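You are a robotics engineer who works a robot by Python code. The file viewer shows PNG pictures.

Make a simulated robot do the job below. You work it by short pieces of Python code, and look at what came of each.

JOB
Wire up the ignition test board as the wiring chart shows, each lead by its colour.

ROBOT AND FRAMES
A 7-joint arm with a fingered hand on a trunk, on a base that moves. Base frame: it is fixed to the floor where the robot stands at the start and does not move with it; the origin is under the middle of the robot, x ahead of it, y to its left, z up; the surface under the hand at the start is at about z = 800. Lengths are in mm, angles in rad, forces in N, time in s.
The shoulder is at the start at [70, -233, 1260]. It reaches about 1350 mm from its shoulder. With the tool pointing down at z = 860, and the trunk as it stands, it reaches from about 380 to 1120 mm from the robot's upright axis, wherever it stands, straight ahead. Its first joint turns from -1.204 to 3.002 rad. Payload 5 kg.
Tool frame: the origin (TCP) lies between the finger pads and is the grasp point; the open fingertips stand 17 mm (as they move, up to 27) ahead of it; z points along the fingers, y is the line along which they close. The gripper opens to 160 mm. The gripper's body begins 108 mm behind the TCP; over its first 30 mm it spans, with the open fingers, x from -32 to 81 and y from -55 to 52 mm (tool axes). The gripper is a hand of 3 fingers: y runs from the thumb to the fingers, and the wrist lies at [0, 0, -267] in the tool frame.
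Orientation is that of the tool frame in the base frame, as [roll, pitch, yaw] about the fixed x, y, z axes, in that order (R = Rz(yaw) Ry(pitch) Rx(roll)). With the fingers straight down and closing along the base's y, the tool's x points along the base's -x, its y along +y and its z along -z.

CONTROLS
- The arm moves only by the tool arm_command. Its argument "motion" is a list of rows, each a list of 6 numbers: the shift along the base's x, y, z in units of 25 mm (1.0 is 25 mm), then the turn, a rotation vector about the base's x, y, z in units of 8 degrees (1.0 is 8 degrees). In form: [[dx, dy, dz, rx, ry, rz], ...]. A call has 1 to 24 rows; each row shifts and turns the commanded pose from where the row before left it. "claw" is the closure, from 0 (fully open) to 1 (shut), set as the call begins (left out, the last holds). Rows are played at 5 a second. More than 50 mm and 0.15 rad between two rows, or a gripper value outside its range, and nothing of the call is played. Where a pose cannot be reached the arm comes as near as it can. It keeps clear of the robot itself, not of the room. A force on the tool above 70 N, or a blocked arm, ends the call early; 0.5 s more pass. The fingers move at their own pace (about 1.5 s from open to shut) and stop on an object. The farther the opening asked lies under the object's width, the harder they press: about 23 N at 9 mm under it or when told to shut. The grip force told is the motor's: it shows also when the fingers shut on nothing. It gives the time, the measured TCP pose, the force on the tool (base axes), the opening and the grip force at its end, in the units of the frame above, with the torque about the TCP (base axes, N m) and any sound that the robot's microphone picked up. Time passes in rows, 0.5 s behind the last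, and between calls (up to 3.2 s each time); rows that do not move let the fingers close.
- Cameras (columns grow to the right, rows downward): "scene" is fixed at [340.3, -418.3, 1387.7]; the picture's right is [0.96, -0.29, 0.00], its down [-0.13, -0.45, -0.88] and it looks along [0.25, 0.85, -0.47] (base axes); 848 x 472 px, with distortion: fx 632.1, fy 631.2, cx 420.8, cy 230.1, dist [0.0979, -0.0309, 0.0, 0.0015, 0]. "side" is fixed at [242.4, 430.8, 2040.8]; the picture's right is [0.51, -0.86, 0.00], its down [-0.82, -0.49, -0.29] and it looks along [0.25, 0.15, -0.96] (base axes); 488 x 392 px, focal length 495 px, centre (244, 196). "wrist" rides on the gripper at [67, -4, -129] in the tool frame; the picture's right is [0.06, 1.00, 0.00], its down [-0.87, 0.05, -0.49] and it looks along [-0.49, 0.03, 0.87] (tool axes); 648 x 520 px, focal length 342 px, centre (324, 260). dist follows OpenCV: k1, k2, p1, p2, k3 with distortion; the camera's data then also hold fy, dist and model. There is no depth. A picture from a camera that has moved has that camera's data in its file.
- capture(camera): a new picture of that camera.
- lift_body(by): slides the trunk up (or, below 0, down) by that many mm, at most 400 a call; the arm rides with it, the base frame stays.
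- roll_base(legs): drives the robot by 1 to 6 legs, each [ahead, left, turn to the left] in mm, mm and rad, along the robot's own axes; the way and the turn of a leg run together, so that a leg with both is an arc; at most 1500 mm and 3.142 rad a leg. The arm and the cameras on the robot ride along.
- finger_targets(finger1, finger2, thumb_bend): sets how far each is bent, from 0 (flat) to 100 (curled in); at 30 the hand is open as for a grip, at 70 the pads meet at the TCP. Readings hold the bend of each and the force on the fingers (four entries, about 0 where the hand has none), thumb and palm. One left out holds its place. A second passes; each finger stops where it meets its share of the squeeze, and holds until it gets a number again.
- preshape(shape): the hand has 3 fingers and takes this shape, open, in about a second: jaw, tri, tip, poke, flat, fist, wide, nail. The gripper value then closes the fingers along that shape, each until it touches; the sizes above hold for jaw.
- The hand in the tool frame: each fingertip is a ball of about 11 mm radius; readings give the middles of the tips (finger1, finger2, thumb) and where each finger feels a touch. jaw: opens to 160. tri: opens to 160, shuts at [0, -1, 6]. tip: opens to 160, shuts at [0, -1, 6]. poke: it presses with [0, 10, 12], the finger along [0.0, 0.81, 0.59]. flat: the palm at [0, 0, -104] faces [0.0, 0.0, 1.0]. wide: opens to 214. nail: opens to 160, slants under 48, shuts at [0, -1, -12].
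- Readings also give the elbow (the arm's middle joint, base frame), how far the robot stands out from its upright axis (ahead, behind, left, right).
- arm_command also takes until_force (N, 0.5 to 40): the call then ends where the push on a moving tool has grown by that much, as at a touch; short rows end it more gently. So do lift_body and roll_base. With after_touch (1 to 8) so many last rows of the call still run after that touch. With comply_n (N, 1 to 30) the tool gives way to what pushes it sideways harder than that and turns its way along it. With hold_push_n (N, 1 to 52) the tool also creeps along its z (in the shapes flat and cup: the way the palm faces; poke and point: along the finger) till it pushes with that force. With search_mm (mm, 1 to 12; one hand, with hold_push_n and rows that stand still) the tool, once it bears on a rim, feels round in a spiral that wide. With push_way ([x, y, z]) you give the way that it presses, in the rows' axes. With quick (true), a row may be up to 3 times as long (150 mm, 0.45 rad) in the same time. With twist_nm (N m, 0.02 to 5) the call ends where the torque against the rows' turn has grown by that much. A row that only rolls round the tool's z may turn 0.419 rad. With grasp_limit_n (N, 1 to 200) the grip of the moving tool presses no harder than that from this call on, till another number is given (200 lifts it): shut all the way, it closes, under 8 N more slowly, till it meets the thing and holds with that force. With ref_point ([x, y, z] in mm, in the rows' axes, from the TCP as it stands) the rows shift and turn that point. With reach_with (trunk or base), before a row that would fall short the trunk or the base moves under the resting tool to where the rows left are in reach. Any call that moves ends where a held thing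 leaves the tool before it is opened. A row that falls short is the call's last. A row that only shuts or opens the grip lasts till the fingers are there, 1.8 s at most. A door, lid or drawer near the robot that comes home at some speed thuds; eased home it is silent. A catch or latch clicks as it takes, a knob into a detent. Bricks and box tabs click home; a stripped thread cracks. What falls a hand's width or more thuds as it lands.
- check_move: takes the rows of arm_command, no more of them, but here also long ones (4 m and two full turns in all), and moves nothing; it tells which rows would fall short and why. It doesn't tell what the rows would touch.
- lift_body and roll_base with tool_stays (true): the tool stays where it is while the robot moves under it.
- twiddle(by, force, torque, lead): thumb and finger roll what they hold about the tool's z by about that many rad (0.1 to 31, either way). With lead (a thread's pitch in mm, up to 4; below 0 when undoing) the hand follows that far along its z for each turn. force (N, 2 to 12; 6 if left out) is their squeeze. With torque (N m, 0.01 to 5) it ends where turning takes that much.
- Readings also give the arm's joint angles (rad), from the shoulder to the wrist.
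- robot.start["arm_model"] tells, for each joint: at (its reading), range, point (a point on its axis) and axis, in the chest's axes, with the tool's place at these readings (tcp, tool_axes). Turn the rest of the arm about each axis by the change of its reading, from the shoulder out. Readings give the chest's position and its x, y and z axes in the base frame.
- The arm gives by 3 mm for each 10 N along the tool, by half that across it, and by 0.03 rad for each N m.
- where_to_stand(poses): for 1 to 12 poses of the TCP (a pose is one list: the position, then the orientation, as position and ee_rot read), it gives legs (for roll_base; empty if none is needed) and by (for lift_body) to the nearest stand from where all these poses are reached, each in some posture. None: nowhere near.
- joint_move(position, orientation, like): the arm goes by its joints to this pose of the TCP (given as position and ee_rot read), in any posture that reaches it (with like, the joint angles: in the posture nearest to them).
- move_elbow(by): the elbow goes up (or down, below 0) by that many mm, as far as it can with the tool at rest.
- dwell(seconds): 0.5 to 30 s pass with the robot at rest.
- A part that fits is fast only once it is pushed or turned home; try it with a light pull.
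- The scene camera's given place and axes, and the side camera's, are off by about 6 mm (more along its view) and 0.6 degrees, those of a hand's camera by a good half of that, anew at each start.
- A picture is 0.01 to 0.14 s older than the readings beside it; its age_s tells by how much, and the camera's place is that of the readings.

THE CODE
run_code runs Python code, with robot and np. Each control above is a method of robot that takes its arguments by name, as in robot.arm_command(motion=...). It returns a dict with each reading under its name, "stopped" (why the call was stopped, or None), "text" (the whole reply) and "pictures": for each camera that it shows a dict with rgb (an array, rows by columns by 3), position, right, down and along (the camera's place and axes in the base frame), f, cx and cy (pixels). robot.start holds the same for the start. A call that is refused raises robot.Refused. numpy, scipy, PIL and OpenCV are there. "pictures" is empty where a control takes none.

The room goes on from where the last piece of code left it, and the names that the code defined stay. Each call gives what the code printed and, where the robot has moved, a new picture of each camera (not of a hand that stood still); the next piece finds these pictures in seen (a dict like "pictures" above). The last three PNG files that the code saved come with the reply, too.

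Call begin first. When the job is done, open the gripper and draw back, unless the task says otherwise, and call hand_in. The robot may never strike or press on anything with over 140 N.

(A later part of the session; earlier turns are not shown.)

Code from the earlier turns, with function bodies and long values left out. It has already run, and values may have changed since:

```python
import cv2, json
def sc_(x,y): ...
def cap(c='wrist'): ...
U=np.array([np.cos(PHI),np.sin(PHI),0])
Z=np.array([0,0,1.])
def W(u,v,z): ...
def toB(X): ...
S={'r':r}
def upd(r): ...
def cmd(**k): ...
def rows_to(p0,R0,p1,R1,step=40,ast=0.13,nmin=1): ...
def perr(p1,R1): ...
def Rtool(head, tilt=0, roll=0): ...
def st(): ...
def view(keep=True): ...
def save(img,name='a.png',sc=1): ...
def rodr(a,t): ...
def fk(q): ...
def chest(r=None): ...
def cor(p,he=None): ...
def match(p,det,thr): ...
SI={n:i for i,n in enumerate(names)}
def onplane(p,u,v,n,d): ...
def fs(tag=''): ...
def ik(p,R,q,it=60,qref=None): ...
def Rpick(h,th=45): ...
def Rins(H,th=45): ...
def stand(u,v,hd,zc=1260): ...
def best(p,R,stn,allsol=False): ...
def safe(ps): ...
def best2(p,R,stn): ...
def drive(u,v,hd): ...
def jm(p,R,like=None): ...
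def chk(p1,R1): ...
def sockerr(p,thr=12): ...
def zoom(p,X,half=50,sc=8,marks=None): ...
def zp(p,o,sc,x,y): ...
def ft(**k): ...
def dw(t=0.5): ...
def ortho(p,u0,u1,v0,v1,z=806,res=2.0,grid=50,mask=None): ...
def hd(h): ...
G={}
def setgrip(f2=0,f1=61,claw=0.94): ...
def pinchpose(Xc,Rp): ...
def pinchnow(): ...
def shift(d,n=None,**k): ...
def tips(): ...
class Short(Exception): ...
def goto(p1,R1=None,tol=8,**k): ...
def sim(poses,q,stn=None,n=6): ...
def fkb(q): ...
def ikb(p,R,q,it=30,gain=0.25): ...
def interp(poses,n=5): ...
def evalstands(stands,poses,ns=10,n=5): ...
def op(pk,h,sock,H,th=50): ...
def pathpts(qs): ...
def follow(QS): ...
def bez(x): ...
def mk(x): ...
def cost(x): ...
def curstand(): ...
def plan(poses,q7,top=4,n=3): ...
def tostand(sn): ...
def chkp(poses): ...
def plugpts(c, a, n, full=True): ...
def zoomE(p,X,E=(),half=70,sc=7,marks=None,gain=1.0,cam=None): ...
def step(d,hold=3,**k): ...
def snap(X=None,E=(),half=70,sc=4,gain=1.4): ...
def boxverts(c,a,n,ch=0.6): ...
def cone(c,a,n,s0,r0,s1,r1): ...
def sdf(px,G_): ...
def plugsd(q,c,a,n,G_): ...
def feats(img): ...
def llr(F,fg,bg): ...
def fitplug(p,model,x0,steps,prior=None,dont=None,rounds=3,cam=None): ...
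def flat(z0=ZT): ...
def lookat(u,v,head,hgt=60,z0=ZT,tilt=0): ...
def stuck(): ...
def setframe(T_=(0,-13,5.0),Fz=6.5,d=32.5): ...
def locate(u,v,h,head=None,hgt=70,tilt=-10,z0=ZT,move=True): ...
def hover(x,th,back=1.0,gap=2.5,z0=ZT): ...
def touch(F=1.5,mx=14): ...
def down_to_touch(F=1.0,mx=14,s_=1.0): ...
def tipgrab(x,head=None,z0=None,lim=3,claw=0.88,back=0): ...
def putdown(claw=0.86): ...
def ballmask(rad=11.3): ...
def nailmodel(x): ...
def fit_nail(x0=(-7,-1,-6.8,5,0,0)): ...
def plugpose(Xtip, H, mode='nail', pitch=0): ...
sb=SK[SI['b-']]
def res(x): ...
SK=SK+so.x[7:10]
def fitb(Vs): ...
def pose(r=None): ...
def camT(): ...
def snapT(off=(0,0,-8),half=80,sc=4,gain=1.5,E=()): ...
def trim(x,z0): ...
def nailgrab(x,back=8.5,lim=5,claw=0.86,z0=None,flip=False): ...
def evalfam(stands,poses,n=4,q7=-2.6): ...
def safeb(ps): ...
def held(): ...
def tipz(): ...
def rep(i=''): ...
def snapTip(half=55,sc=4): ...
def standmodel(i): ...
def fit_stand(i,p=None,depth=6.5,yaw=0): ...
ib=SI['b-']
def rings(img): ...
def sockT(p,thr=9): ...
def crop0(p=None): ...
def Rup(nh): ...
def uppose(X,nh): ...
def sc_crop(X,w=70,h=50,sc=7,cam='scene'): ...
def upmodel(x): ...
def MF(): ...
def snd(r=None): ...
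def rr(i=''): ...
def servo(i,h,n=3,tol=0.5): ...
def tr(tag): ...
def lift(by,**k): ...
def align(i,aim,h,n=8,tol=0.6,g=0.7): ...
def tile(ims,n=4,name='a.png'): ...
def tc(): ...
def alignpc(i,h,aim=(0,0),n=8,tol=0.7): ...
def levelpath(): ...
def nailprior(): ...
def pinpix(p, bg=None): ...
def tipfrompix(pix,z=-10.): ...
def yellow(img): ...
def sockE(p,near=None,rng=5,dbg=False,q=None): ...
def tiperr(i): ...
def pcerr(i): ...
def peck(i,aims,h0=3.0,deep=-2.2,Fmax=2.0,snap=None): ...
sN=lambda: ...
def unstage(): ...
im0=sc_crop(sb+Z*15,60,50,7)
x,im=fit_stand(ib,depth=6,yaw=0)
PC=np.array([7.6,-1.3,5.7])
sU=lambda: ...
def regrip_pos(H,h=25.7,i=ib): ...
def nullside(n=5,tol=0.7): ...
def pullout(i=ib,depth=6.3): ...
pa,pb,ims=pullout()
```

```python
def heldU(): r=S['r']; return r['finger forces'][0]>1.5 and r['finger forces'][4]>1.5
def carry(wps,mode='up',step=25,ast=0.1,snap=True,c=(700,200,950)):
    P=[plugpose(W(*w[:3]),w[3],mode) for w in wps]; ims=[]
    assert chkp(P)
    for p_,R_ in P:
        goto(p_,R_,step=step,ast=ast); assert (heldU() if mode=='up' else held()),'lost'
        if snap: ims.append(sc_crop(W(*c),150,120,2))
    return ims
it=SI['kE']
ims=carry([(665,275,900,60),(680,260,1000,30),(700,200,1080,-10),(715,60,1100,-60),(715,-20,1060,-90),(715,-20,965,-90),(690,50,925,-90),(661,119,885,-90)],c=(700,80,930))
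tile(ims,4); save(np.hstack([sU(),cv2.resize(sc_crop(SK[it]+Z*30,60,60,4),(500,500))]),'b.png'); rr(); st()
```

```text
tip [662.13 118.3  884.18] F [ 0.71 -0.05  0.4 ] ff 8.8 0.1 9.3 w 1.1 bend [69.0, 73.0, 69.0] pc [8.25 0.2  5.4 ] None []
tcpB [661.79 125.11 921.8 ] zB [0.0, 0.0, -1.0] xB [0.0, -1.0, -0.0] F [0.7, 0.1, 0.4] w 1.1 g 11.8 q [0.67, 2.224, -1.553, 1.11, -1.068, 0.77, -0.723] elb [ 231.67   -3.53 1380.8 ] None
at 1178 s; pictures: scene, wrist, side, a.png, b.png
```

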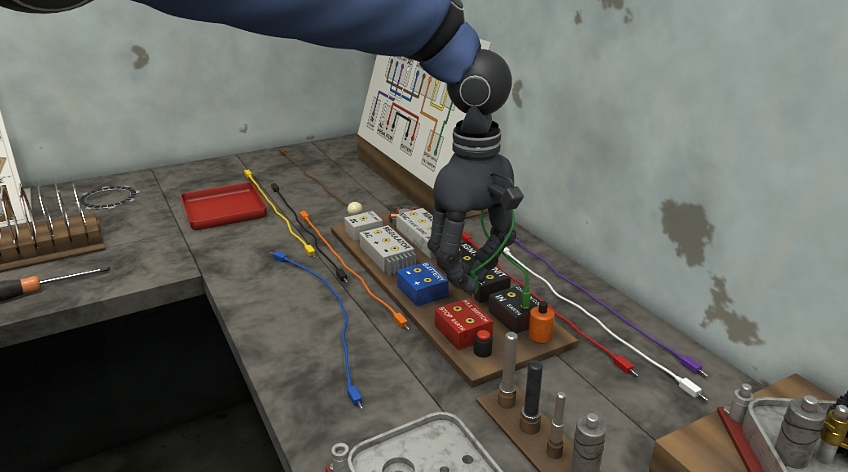

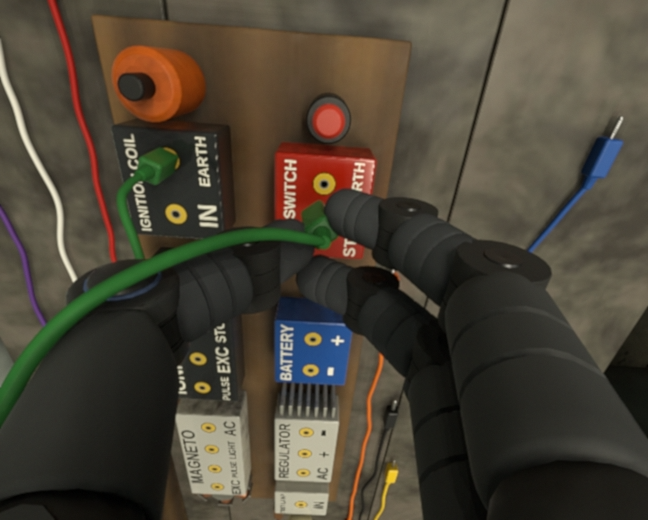

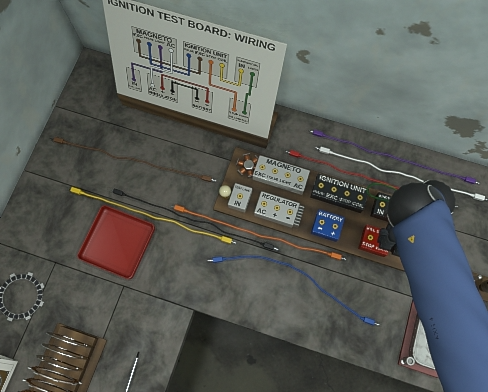

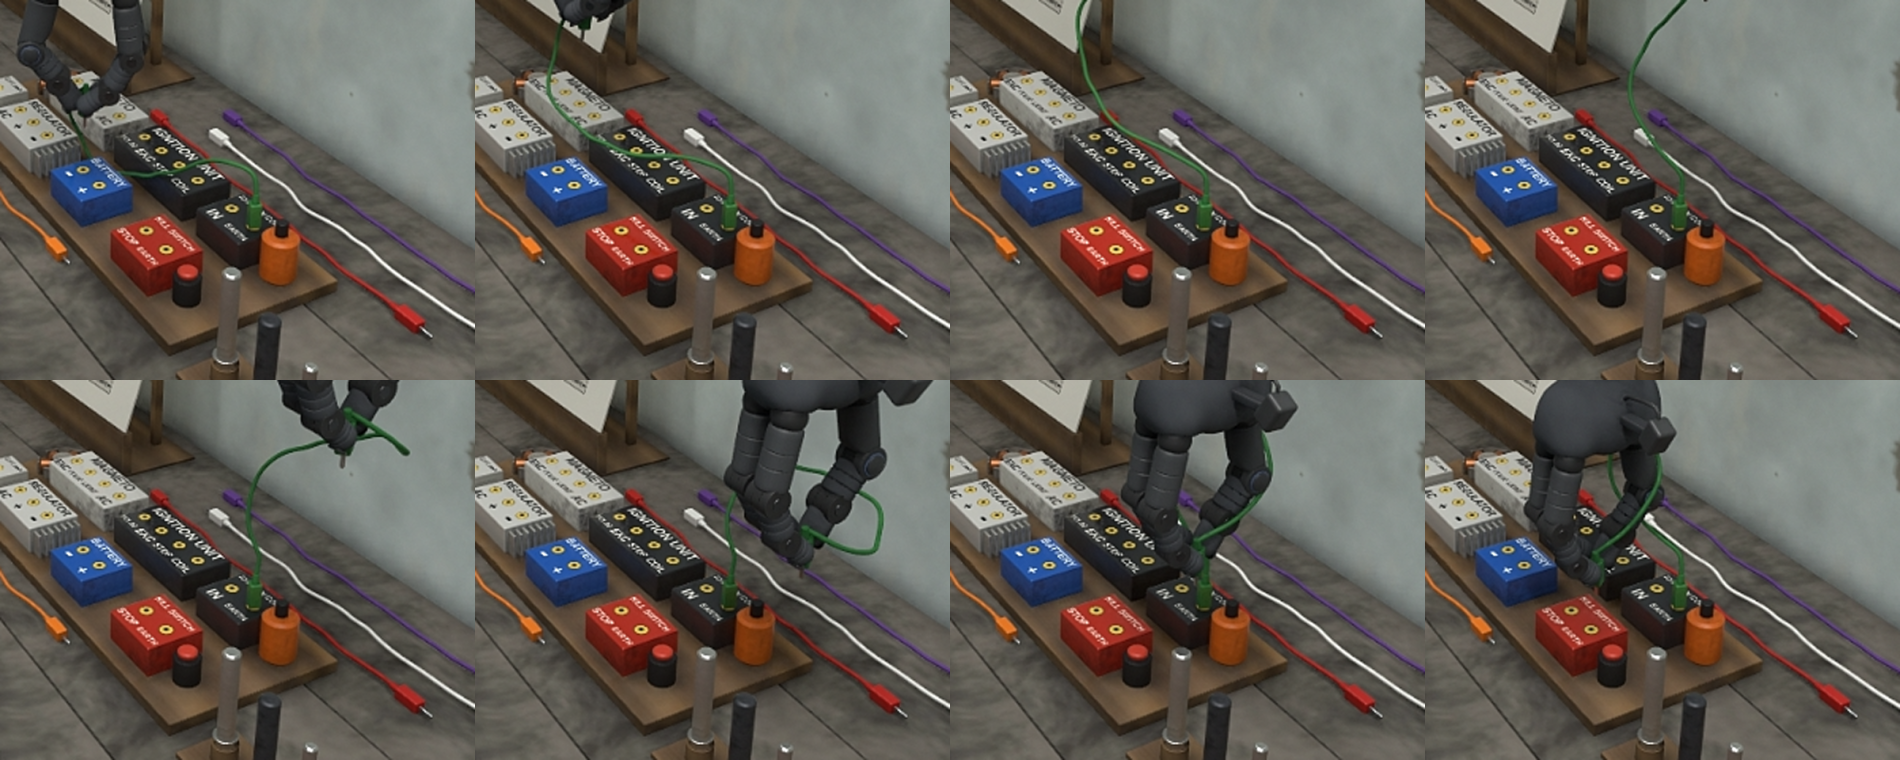

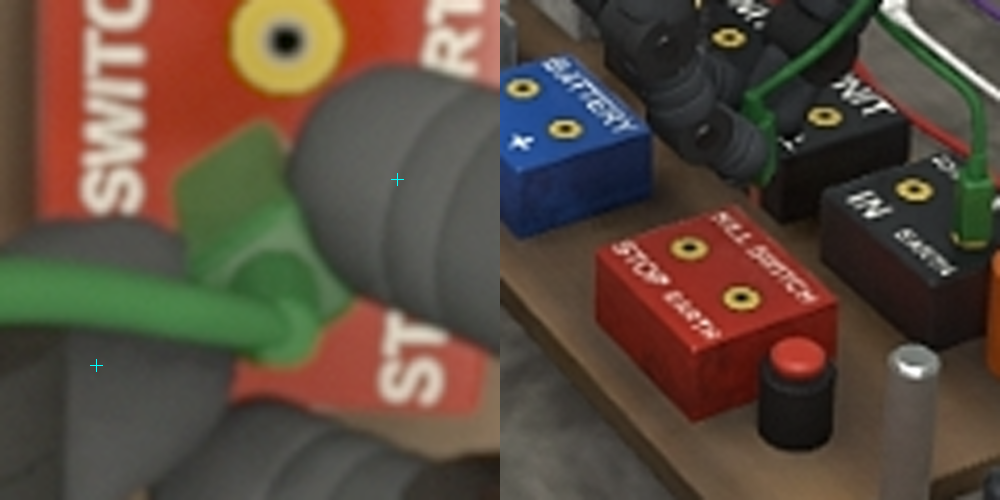

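```python
ims=carry([(661,119,885,-45),(661,119,880,-10)],c=(700,80,930))
tile(ims+[sU()],3); rr(); st()
```

```text
tip [661.37 116.27 879.51] F [ 0.39 -0.09  0.2 ] ff 8.8 0.0 9.5 w 1.1 bend [69.0, 73.0, 69.0] pc [7.9  0.45 5.35] None []
tcpB [654.39 117.   917.1 ] zB [0.0, 0.01, -1.0] xB [0.98, -0.18, 0.0] F [0.4, 0.0, 0.2] w 1.1 g 12.0 q [0.436, 2.276, -1.695, 1.244, -0.562, 0.908, -1.766] elb [ 205.23   42.35 1438.6 ] None
at 1182 s; pictures: scene, wrist, side, a.png
```

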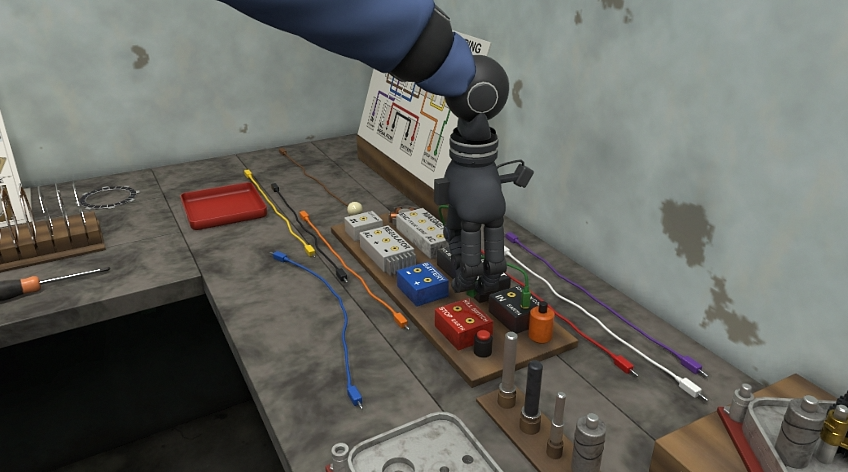

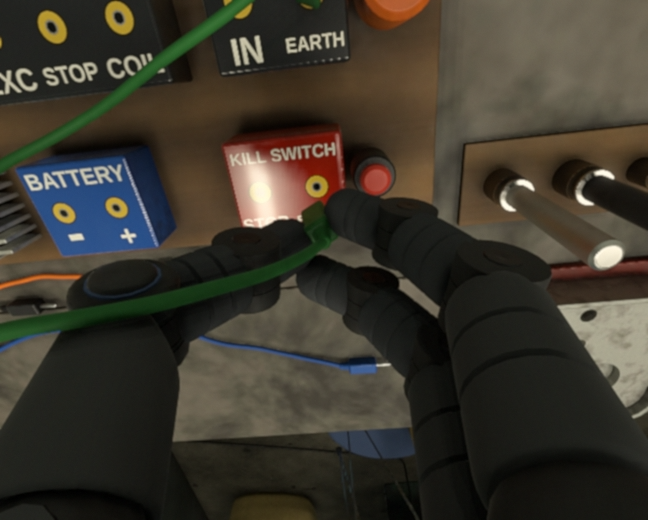

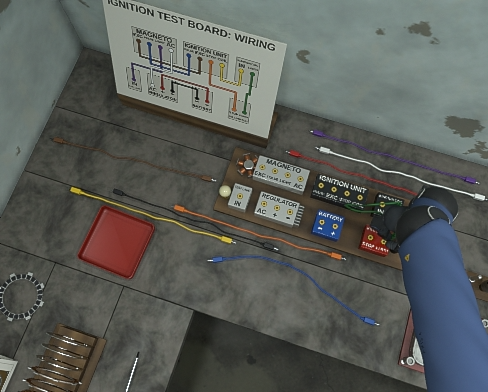

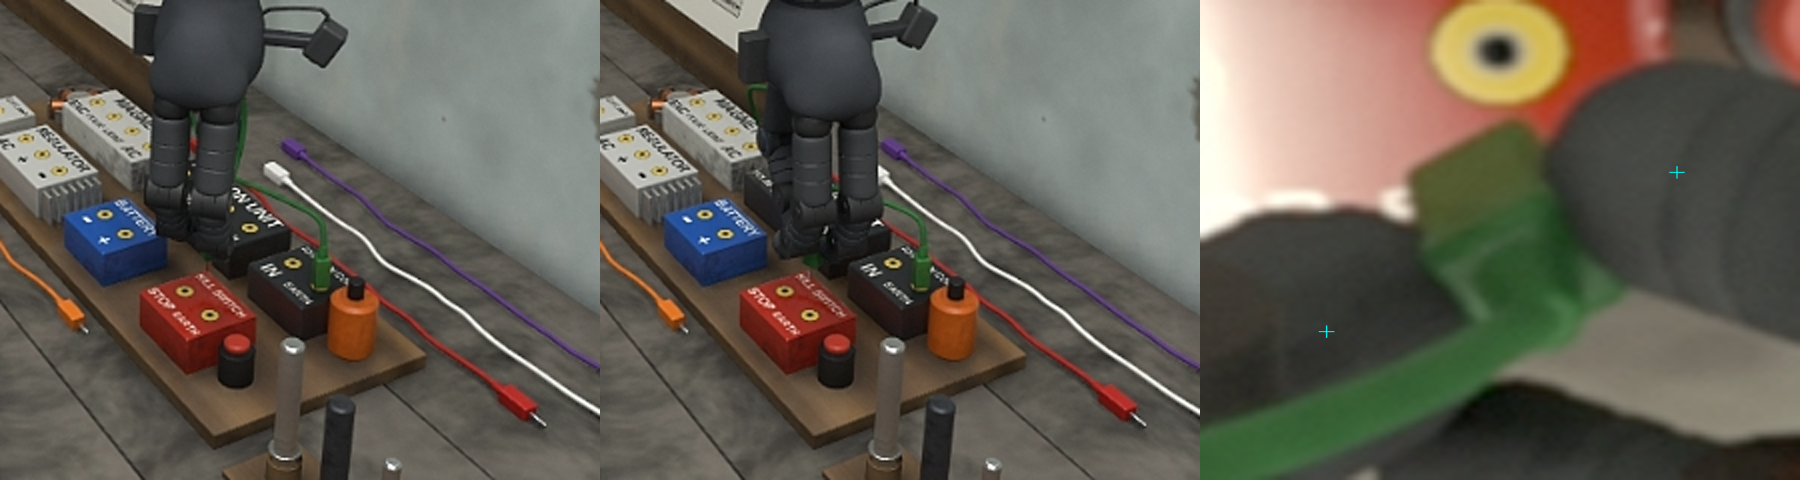

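```python
def pushin(i,at,F0,Fstop=5.5,dmin=-8.5,snap=None):
    ims=[];log=[]
    for k in range(12):
        d,p=tiperr(i); m=np.r_[-0.4*(d-W(at[0],at[1],0))[:2],-1.0]
        step(m,3); stp=S['r']['stopped']; d,p=tiperr(i); F=MF()-F0
        log.append('%s F%s %s'%(toB(d).round(1),F.round(1),stp or ''))
        if snap: ims.append(snap())
        if (F[2]>Fstop and d[2]<-5) or F[2]>Fstop+2.5 or stp or d[2]<dmin: break
    print('\n'.join(log)); return ims,d
carry([(661,119,875,35),(661,119,856,35)],snap=False,step=12)
ok,ims,F0,at=peck(it,[(0,0),(1.8,0),(0,1.8),(-1.8,0),(0,-1.8)],snap=sU); print(ok,at)
if ok:
    im2,d=pushin(it,(0.5*at[0],0.5*at[1]),F0,snap=sU); ims+=im2
tile(ims); save(sc_crop(SK[it]+Z*30,60,60,6),'b.png')
```

```text
aim (0, 0) at [-0.6  0.1  2.8]: [-0.2  0.9  0.7] F-0.2 [1.2 0.9 0.6] F-0.1 [2.  1.1 1.1] F0.2 [2.3 0.6 0.6] F1.1 [1.9 0.7 0.1] F0.9 [ 2.1  1.1 -1.5] F2.6
aim (1.8, 0) at [2.  0.5 3.4]: [1.8 0.3 2.7] F-0.2 [ 2.6 -0.9  1.7] F0.1 [ 1.5  0.5 -1. ] F0.2 [ 2.   0.3 -1.5] F1.1 [ 2.3  0.6 -1.8] F1.6 [ 3.2  1.  -0.7] F2.5
aim (0, 1.8) at [-0.5  1.8  3. ]: [0.7 2.  2. ] F0.2 [1.  2.4 1.8] F1.1 [0.5 2.3 2.1] F3.8
aim (-1.8, 0) at [-1.7 -0.6  2.3]: [-1.4 -0.2  1.8] F1.4 [-2.1 -0.6  1. ] F4.0
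aim (0, -1.8) at [-0.4 -1.5  2.8]: [-0.7 -1.8  1.7] F0.1 [ 0.5 -2.7  2.4] F0.8 [ 0.7 -2.1  2.3] F2.2
False None
at 1222 s; pictures: scene, wrist, side, a.png, b.png
```

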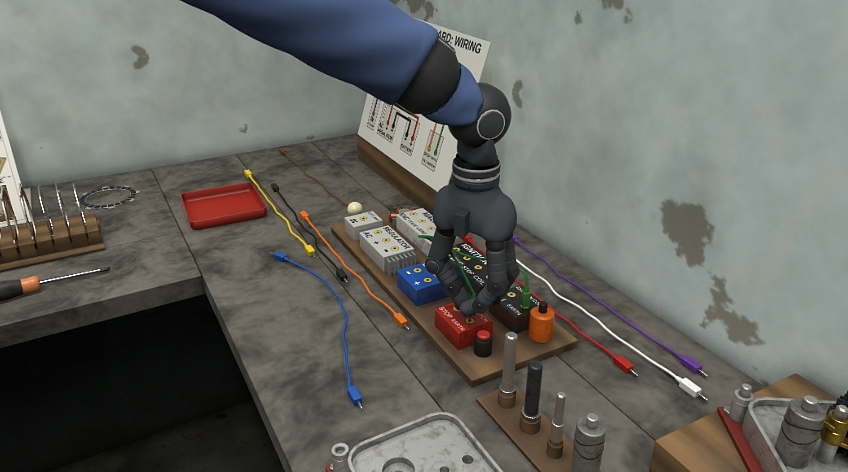

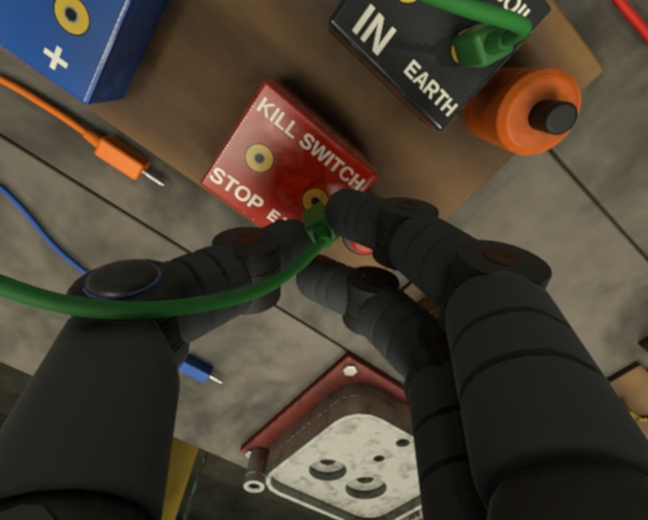

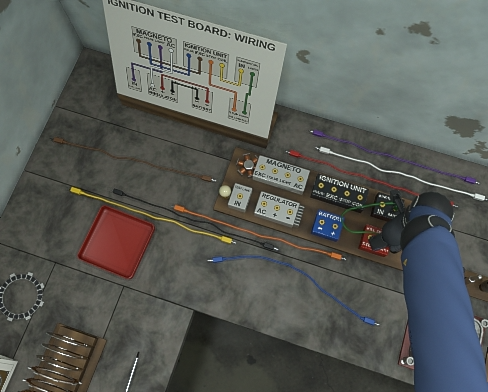

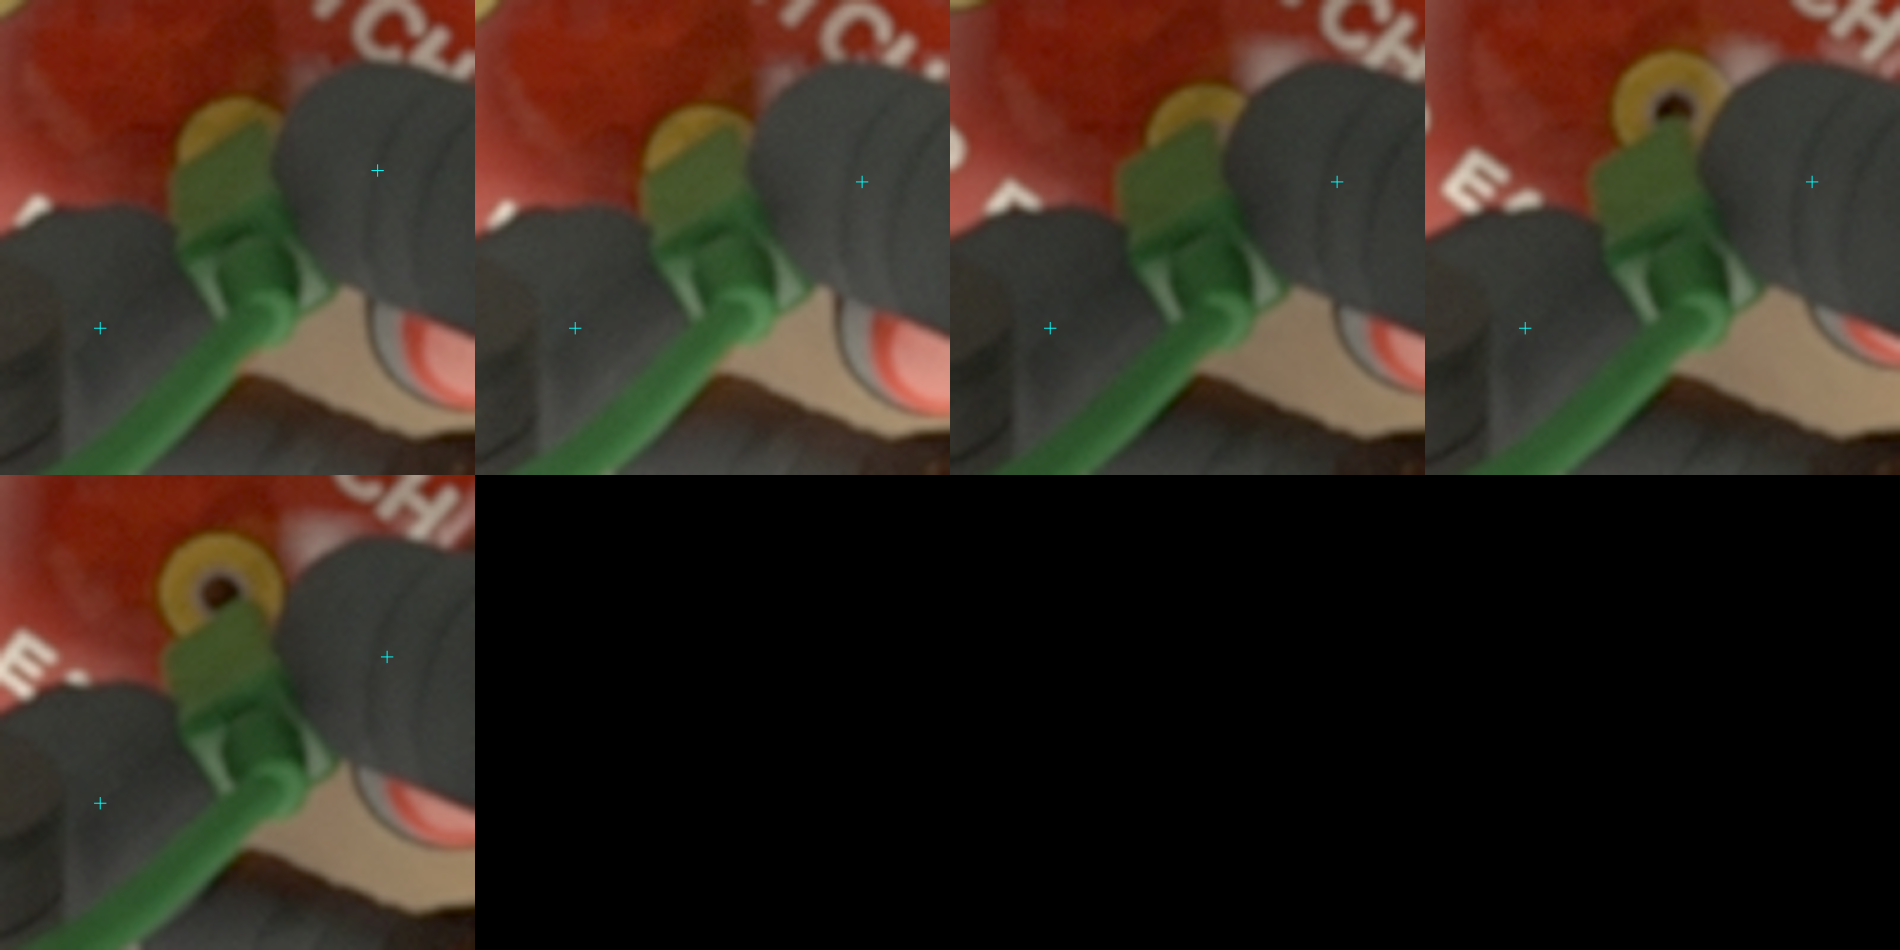

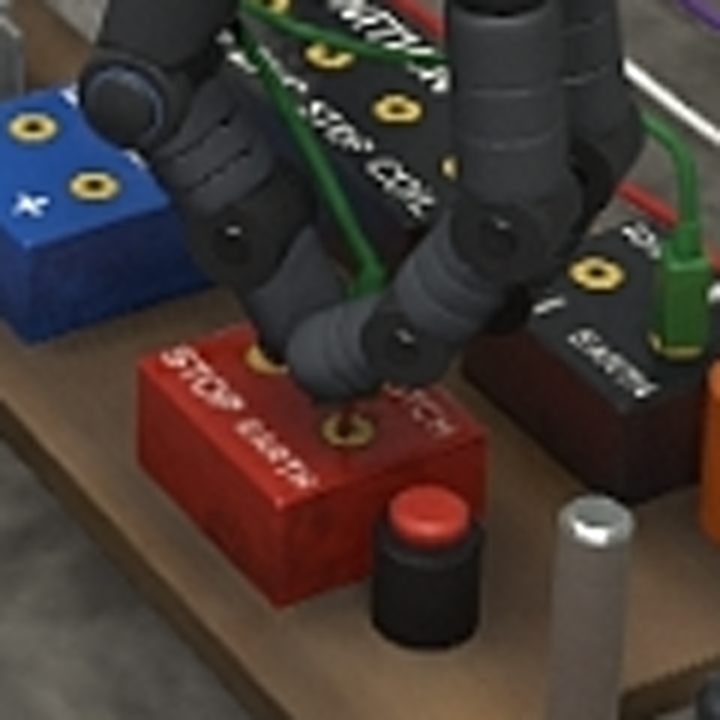

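```python
G['tip']=G['tip']+np.array([0,0,2.0])
def peck(i,aims,h0=3.0,deep=-2.2,snap=None):
    ims=[]
    for aim in aims:
        d=align(i,aim,h0); dw(0.5); F0=MF(); log=['aim %s at %s:'%(aim,toB(d).round(1))]
        for k in range(10):
            m=np.r_[-0.4*(d-W(aim[0],aim[1],0))[:2] if d[2]>0.8 else np.zeros(2),-1.0]
            step(m,3); stp=S['r']['stopped']; d,p=tiperr(i); F=MF()-F0
            log.append('%s F%.1f'%(toB(d).round(1),F[2]))
            if stp: log.append(stp)
            if F[2]>2.2+0.7*max(0,-d[2]) or d[2]<deep: break
        print(' '.join(log))
        if snap: ims.append(snap())
        if d[2]<deep and F[2]<4: return True,ims,F0,toB(d)[:2]
        step([0,0,h0-d[2]],2)
    return False,ims,F0,None
step([0,0,2],1)
ok,ims,F0,at=peck(it,[(1.5,0),(2.5,-1),(3,1)],snap=sU); print(ok,at)
if ok:
    im2,d=pushin(it,(0.3*at[0],0.3*at[1]),F0,snap=sU); ims+=im2
tile(ims); save(sc_crop(SK[it]+Z*30,60,60,6),'b.png')
```

```text
aim (1.5, 0) at [1.9 0.1 2.9]: [0.7 0.6 2.1] F-0.4 [0.6 0.3 1.6] F-0.5 [ 0.5  0.1 -0.6] F0.5 [ 1.5 -0.6 -0.5] F0.4 [ 1.7 -0.9 -2.4] F0.7
True [ 1.65 -0.88]
[ 1.9 -0.5 -2.7] F[ 0.5 -0.5  1.1] 
[ 0.7 -0.8 -5.1] F[ 1.3 -0.5  2.4] 
[ 0.7 -0.1 -5. ] F[ 1.8 -0.7  3.2] 
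[ 0.1 -0.1 -6.1] F[ 1.7 -0.3  3.9] 
[ 0.6  0.5 -6.7] F[ 1.1 -0.6  2.9] 
[ 0.5  0.1 -7.5] F[ 0.6 -0.2  3.2] 
[ 0.4 -0.  -7.5] F[ 0.4 -0.6  3.3] 
[ 0.6  0.3 -7.6] F[ 0.3 -0.1  4. ] 
[ 1.   0.2 -7.5] F[ 0.2 -0.2  7.2]
at 1240 s; pictures: scene, wrist, side, a.png, b.png
```

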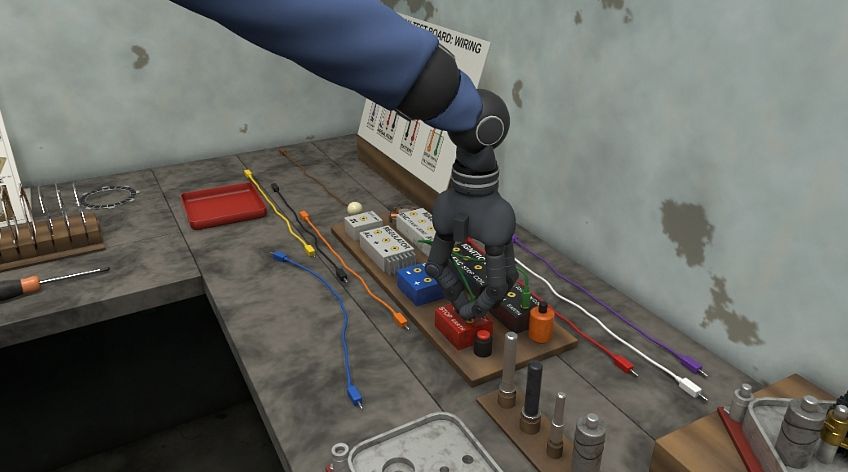

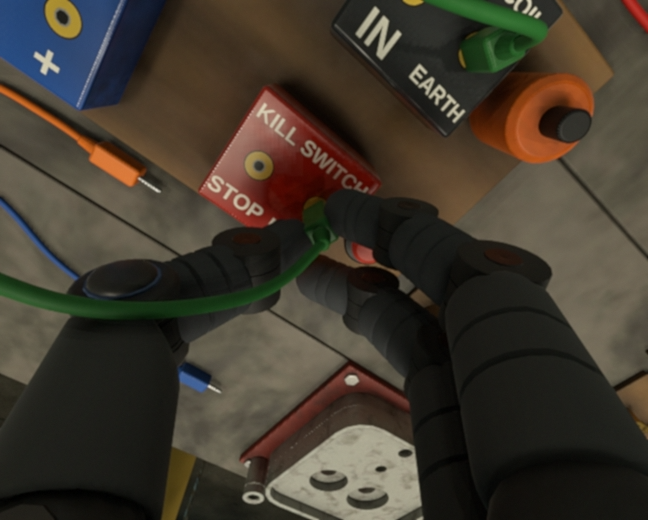

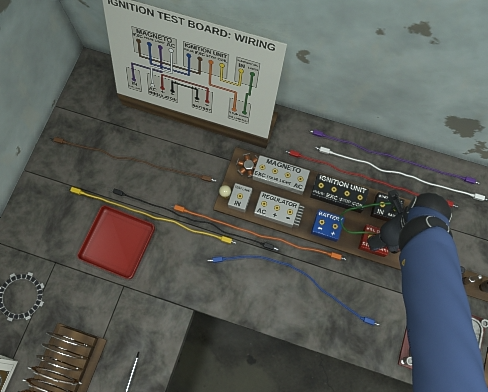

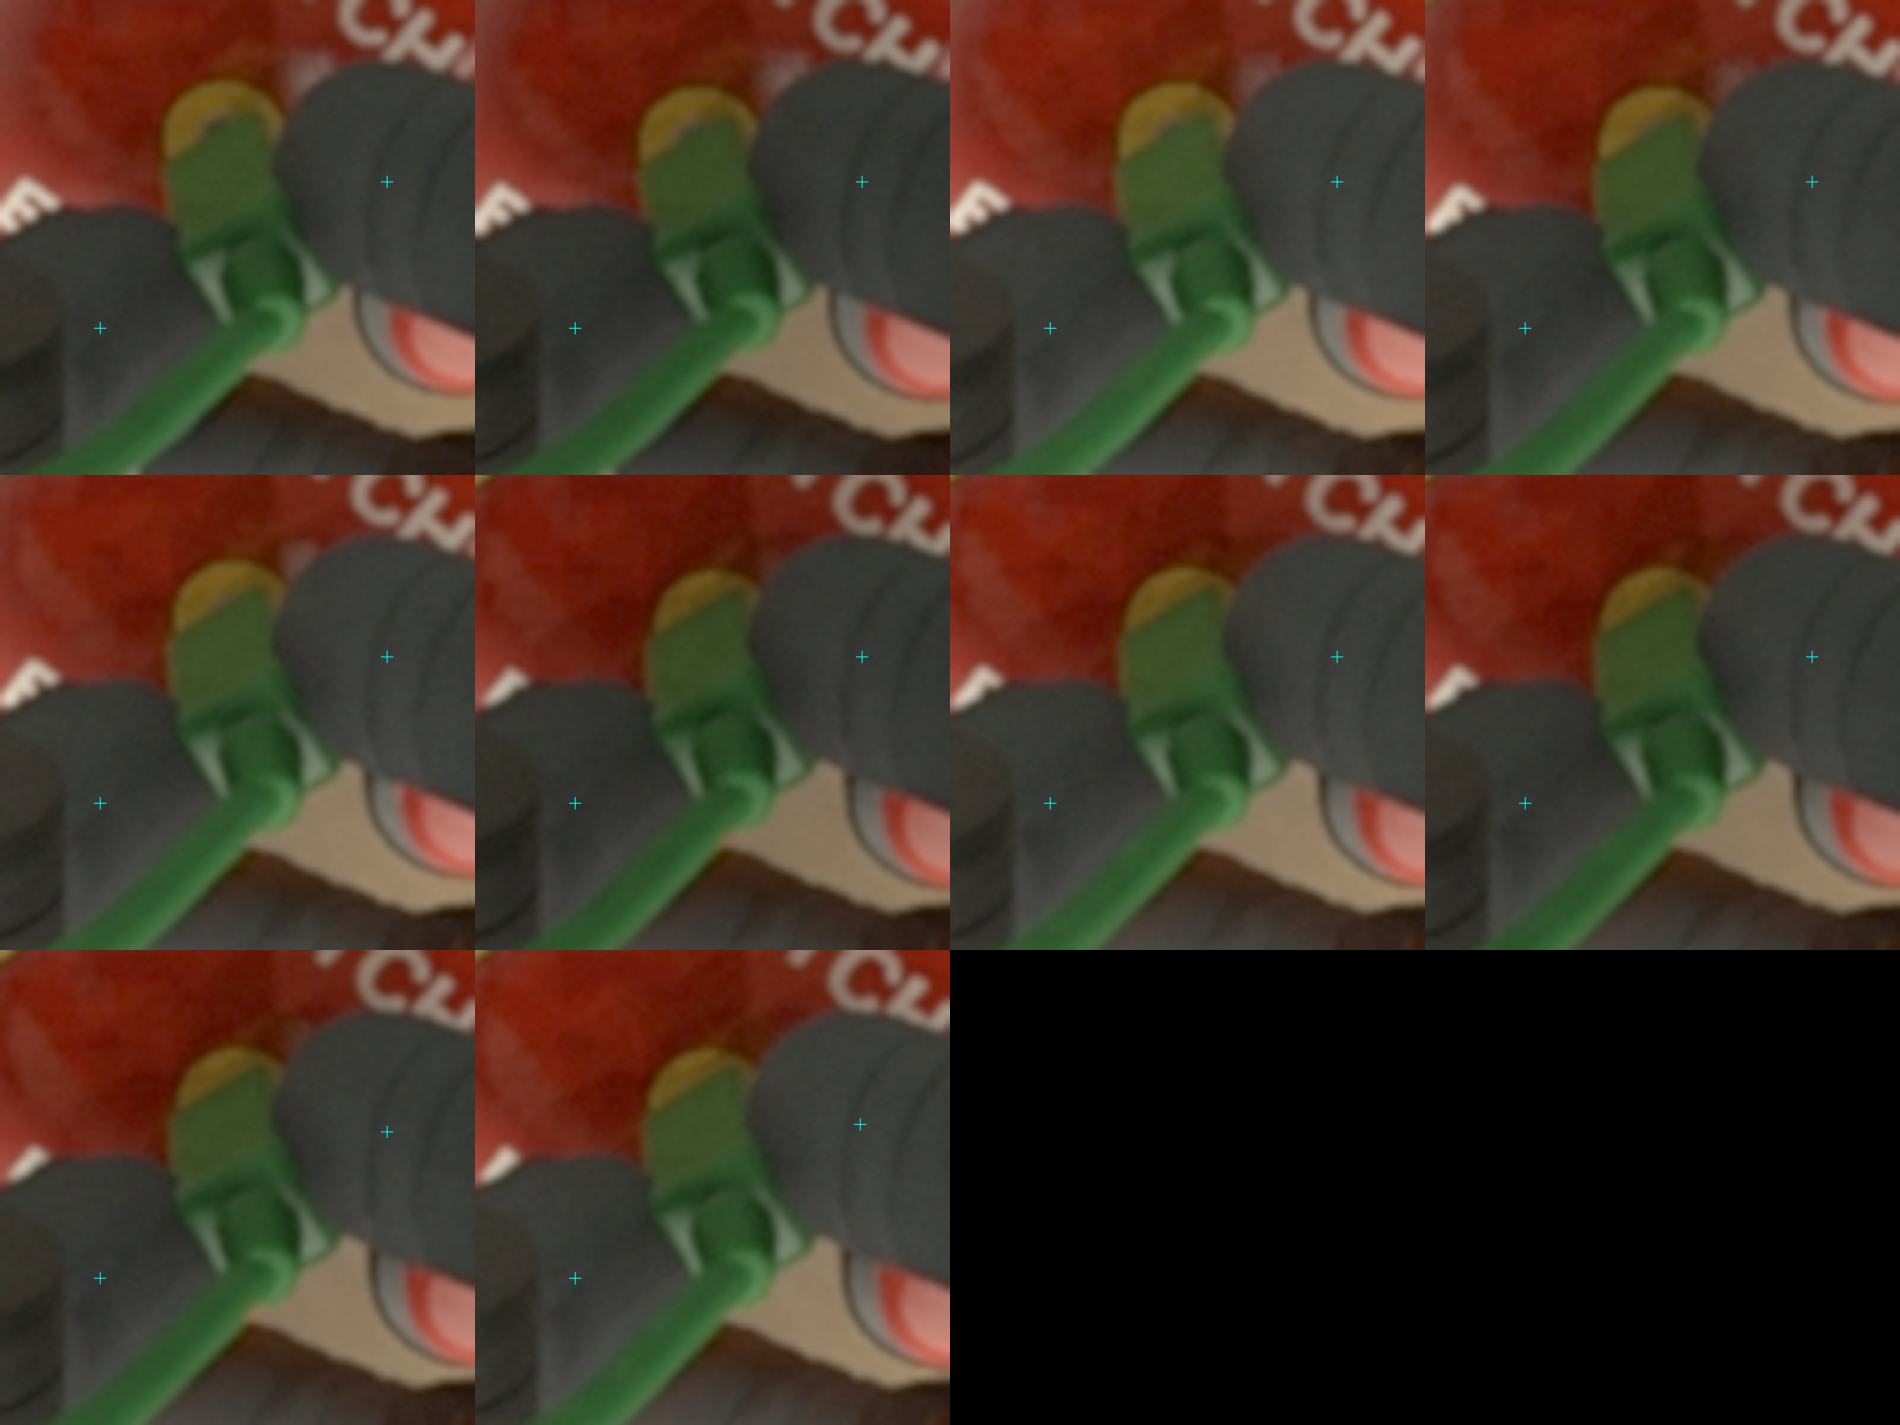

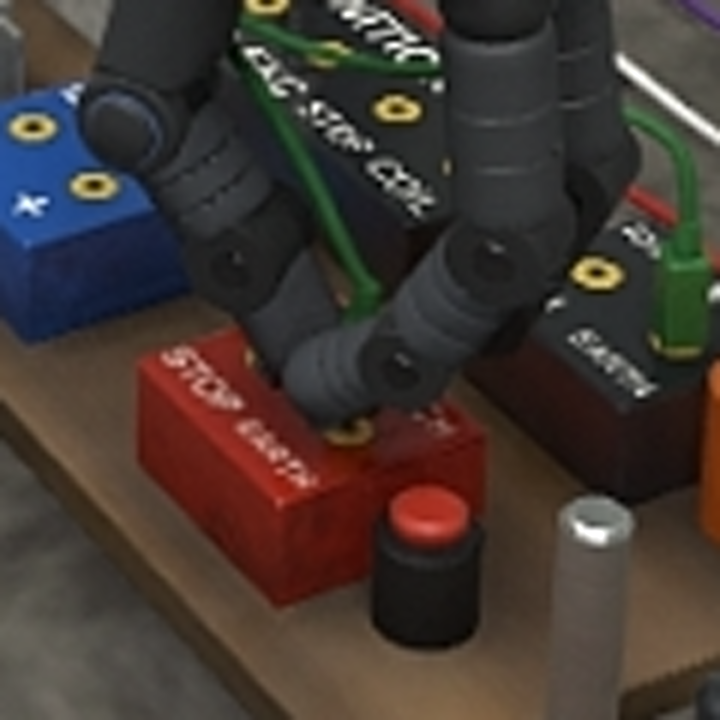

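```python
def seat(i,lim=14,h=42,Fmax=27):
    step([0,0,1.5],1); cmd(motion=[[0]*6]*5,claw=0.87); 
    d=pcerr(i); step([0,0,h-d[2]],1); d=alignpc(i,h,n=5,tol=0.8); ims=[sU()]
    cmd(motion=[[0]*6]*8,claw=1.0,grasp_limit_n=lim); fs('shut'); ims.append(sU()); got=False
    for k in range(16):
        d=pcerr(i); m=np.r_[-0.3*d[:2],-2.0]
        step(m,2); s_=snd(); stp=S['r']['stopped']; d=pcerr(i); F=MF()
        print(k,toB(d).round(1),F.round(1),S['r']['finger forces'][0],S['r']['finger forces'][4],stp or '',s_)
        if s_: got=True
        if got or F[2]>Fmax or np.hypot(*F[:2])>8 or d[2]<27: break
    ims.append(sU())
    if got: step([0,0,-1.5],2); print('after',toB(pcerr(i)).round(1),MF(),snd())
    return got,ims
got,ims=seat(it); print(got); tile(ims)
```

```text
shut [70.0, 72.0, 70.0] [[15.1, 11.6, 6.1], [-15.4, 3.7, 3.8], [-0.1, -7.3, 4.7]] [5.7, 0.0, 0.0, 0.0, 8.7, 0.0] 0.1 13.9
0 [-0.5  0.7 39.6] [0.2 0.6 2.4] 6.4 9.9  []
1 [ 0.1  1.1 39.5] [0.  0.3 4.7] 6.9 10.5  []
2 [ 0.2  0.2 39.9] [-0.1  0.5  7.5] 7.5 11.8  []
3 [-0.2 -0.6 39. ] [-0.6  1.4 11. ] 9.3 13.8  []
4 [-0.6 -0.7 37.2] [-0.   0.5 15.2] 12.1 15.6  []
5 [ 0.2 -0.6 38.1] [-0.3  0.7 19.4] 13.9 19.1  []
6 [ 0.3 -0.6 37.9] [-0.3  0.8 21.7] 14.5 20.4  []
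7 [ 1.1  0.  38.2] [-1.9  0.7 24.5] 15.0 22.9  []
8 [ 1.1 -0.2 37.9] [-2.   1.6 27.9] 16.4 25.4  []
False
at 1253 s; pictures: scene, wrist, side, a.png
```

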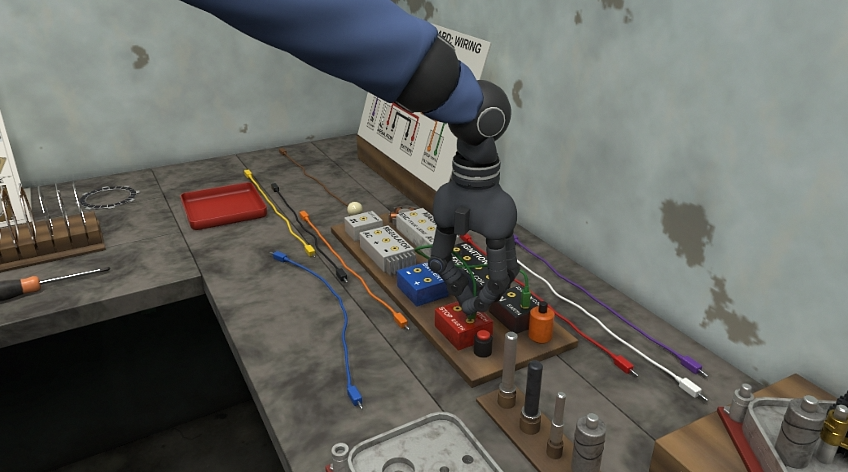

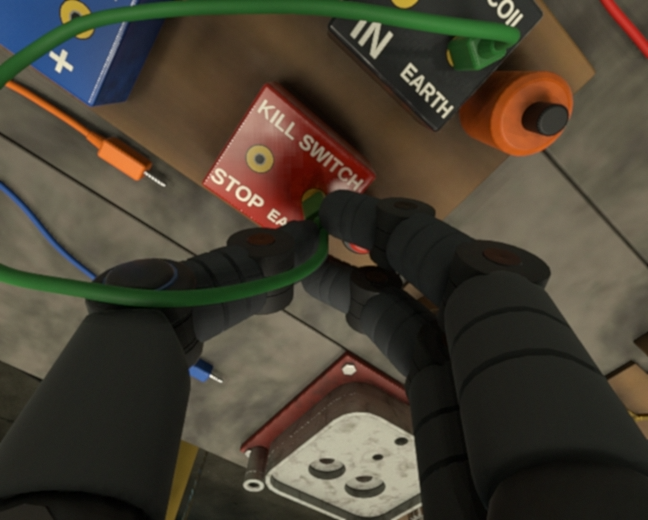

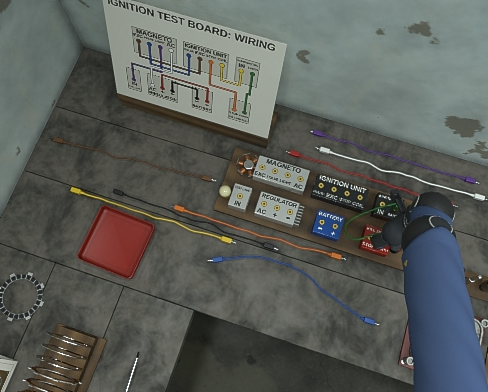

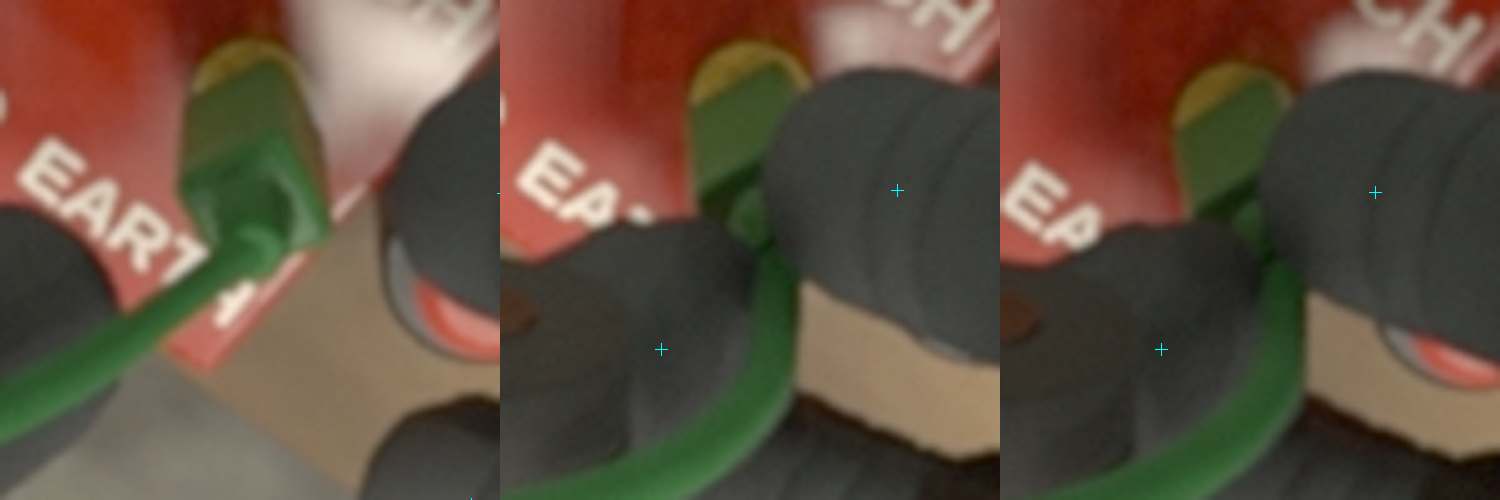

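```python
step([0,0,6],1); print(MF(),snd()); step([0,0,8],2); print(MF(),snd(),toB(pcerr(it)))
cmd(motion=[[0]*6]*5,claw=0.8); step([0,0,25],1)
x,im=fit_stand(it,depth=9,yaw=-25); tile([im,sc_crop(W(700,115,865),60,50,7)])
```

```text
[-3.67  2.44 19.8 ] []
[-1.03  1.02  3.97] [] [-0.02 -0.23 38.82]
[  0.43  -0.52  14.06 -35.96  -2.75  -3.34] 0.99 0.01
[  0.41  -0.53  14.42 -36.08  -2.95  -3.5 ] 0.99 0.01
[ 0.09 -0.08 14.   21.74 -2.5  -4.2 ] 0.98 0.05
at 1257 s; pictures: scene, wrist, side, a.png
```

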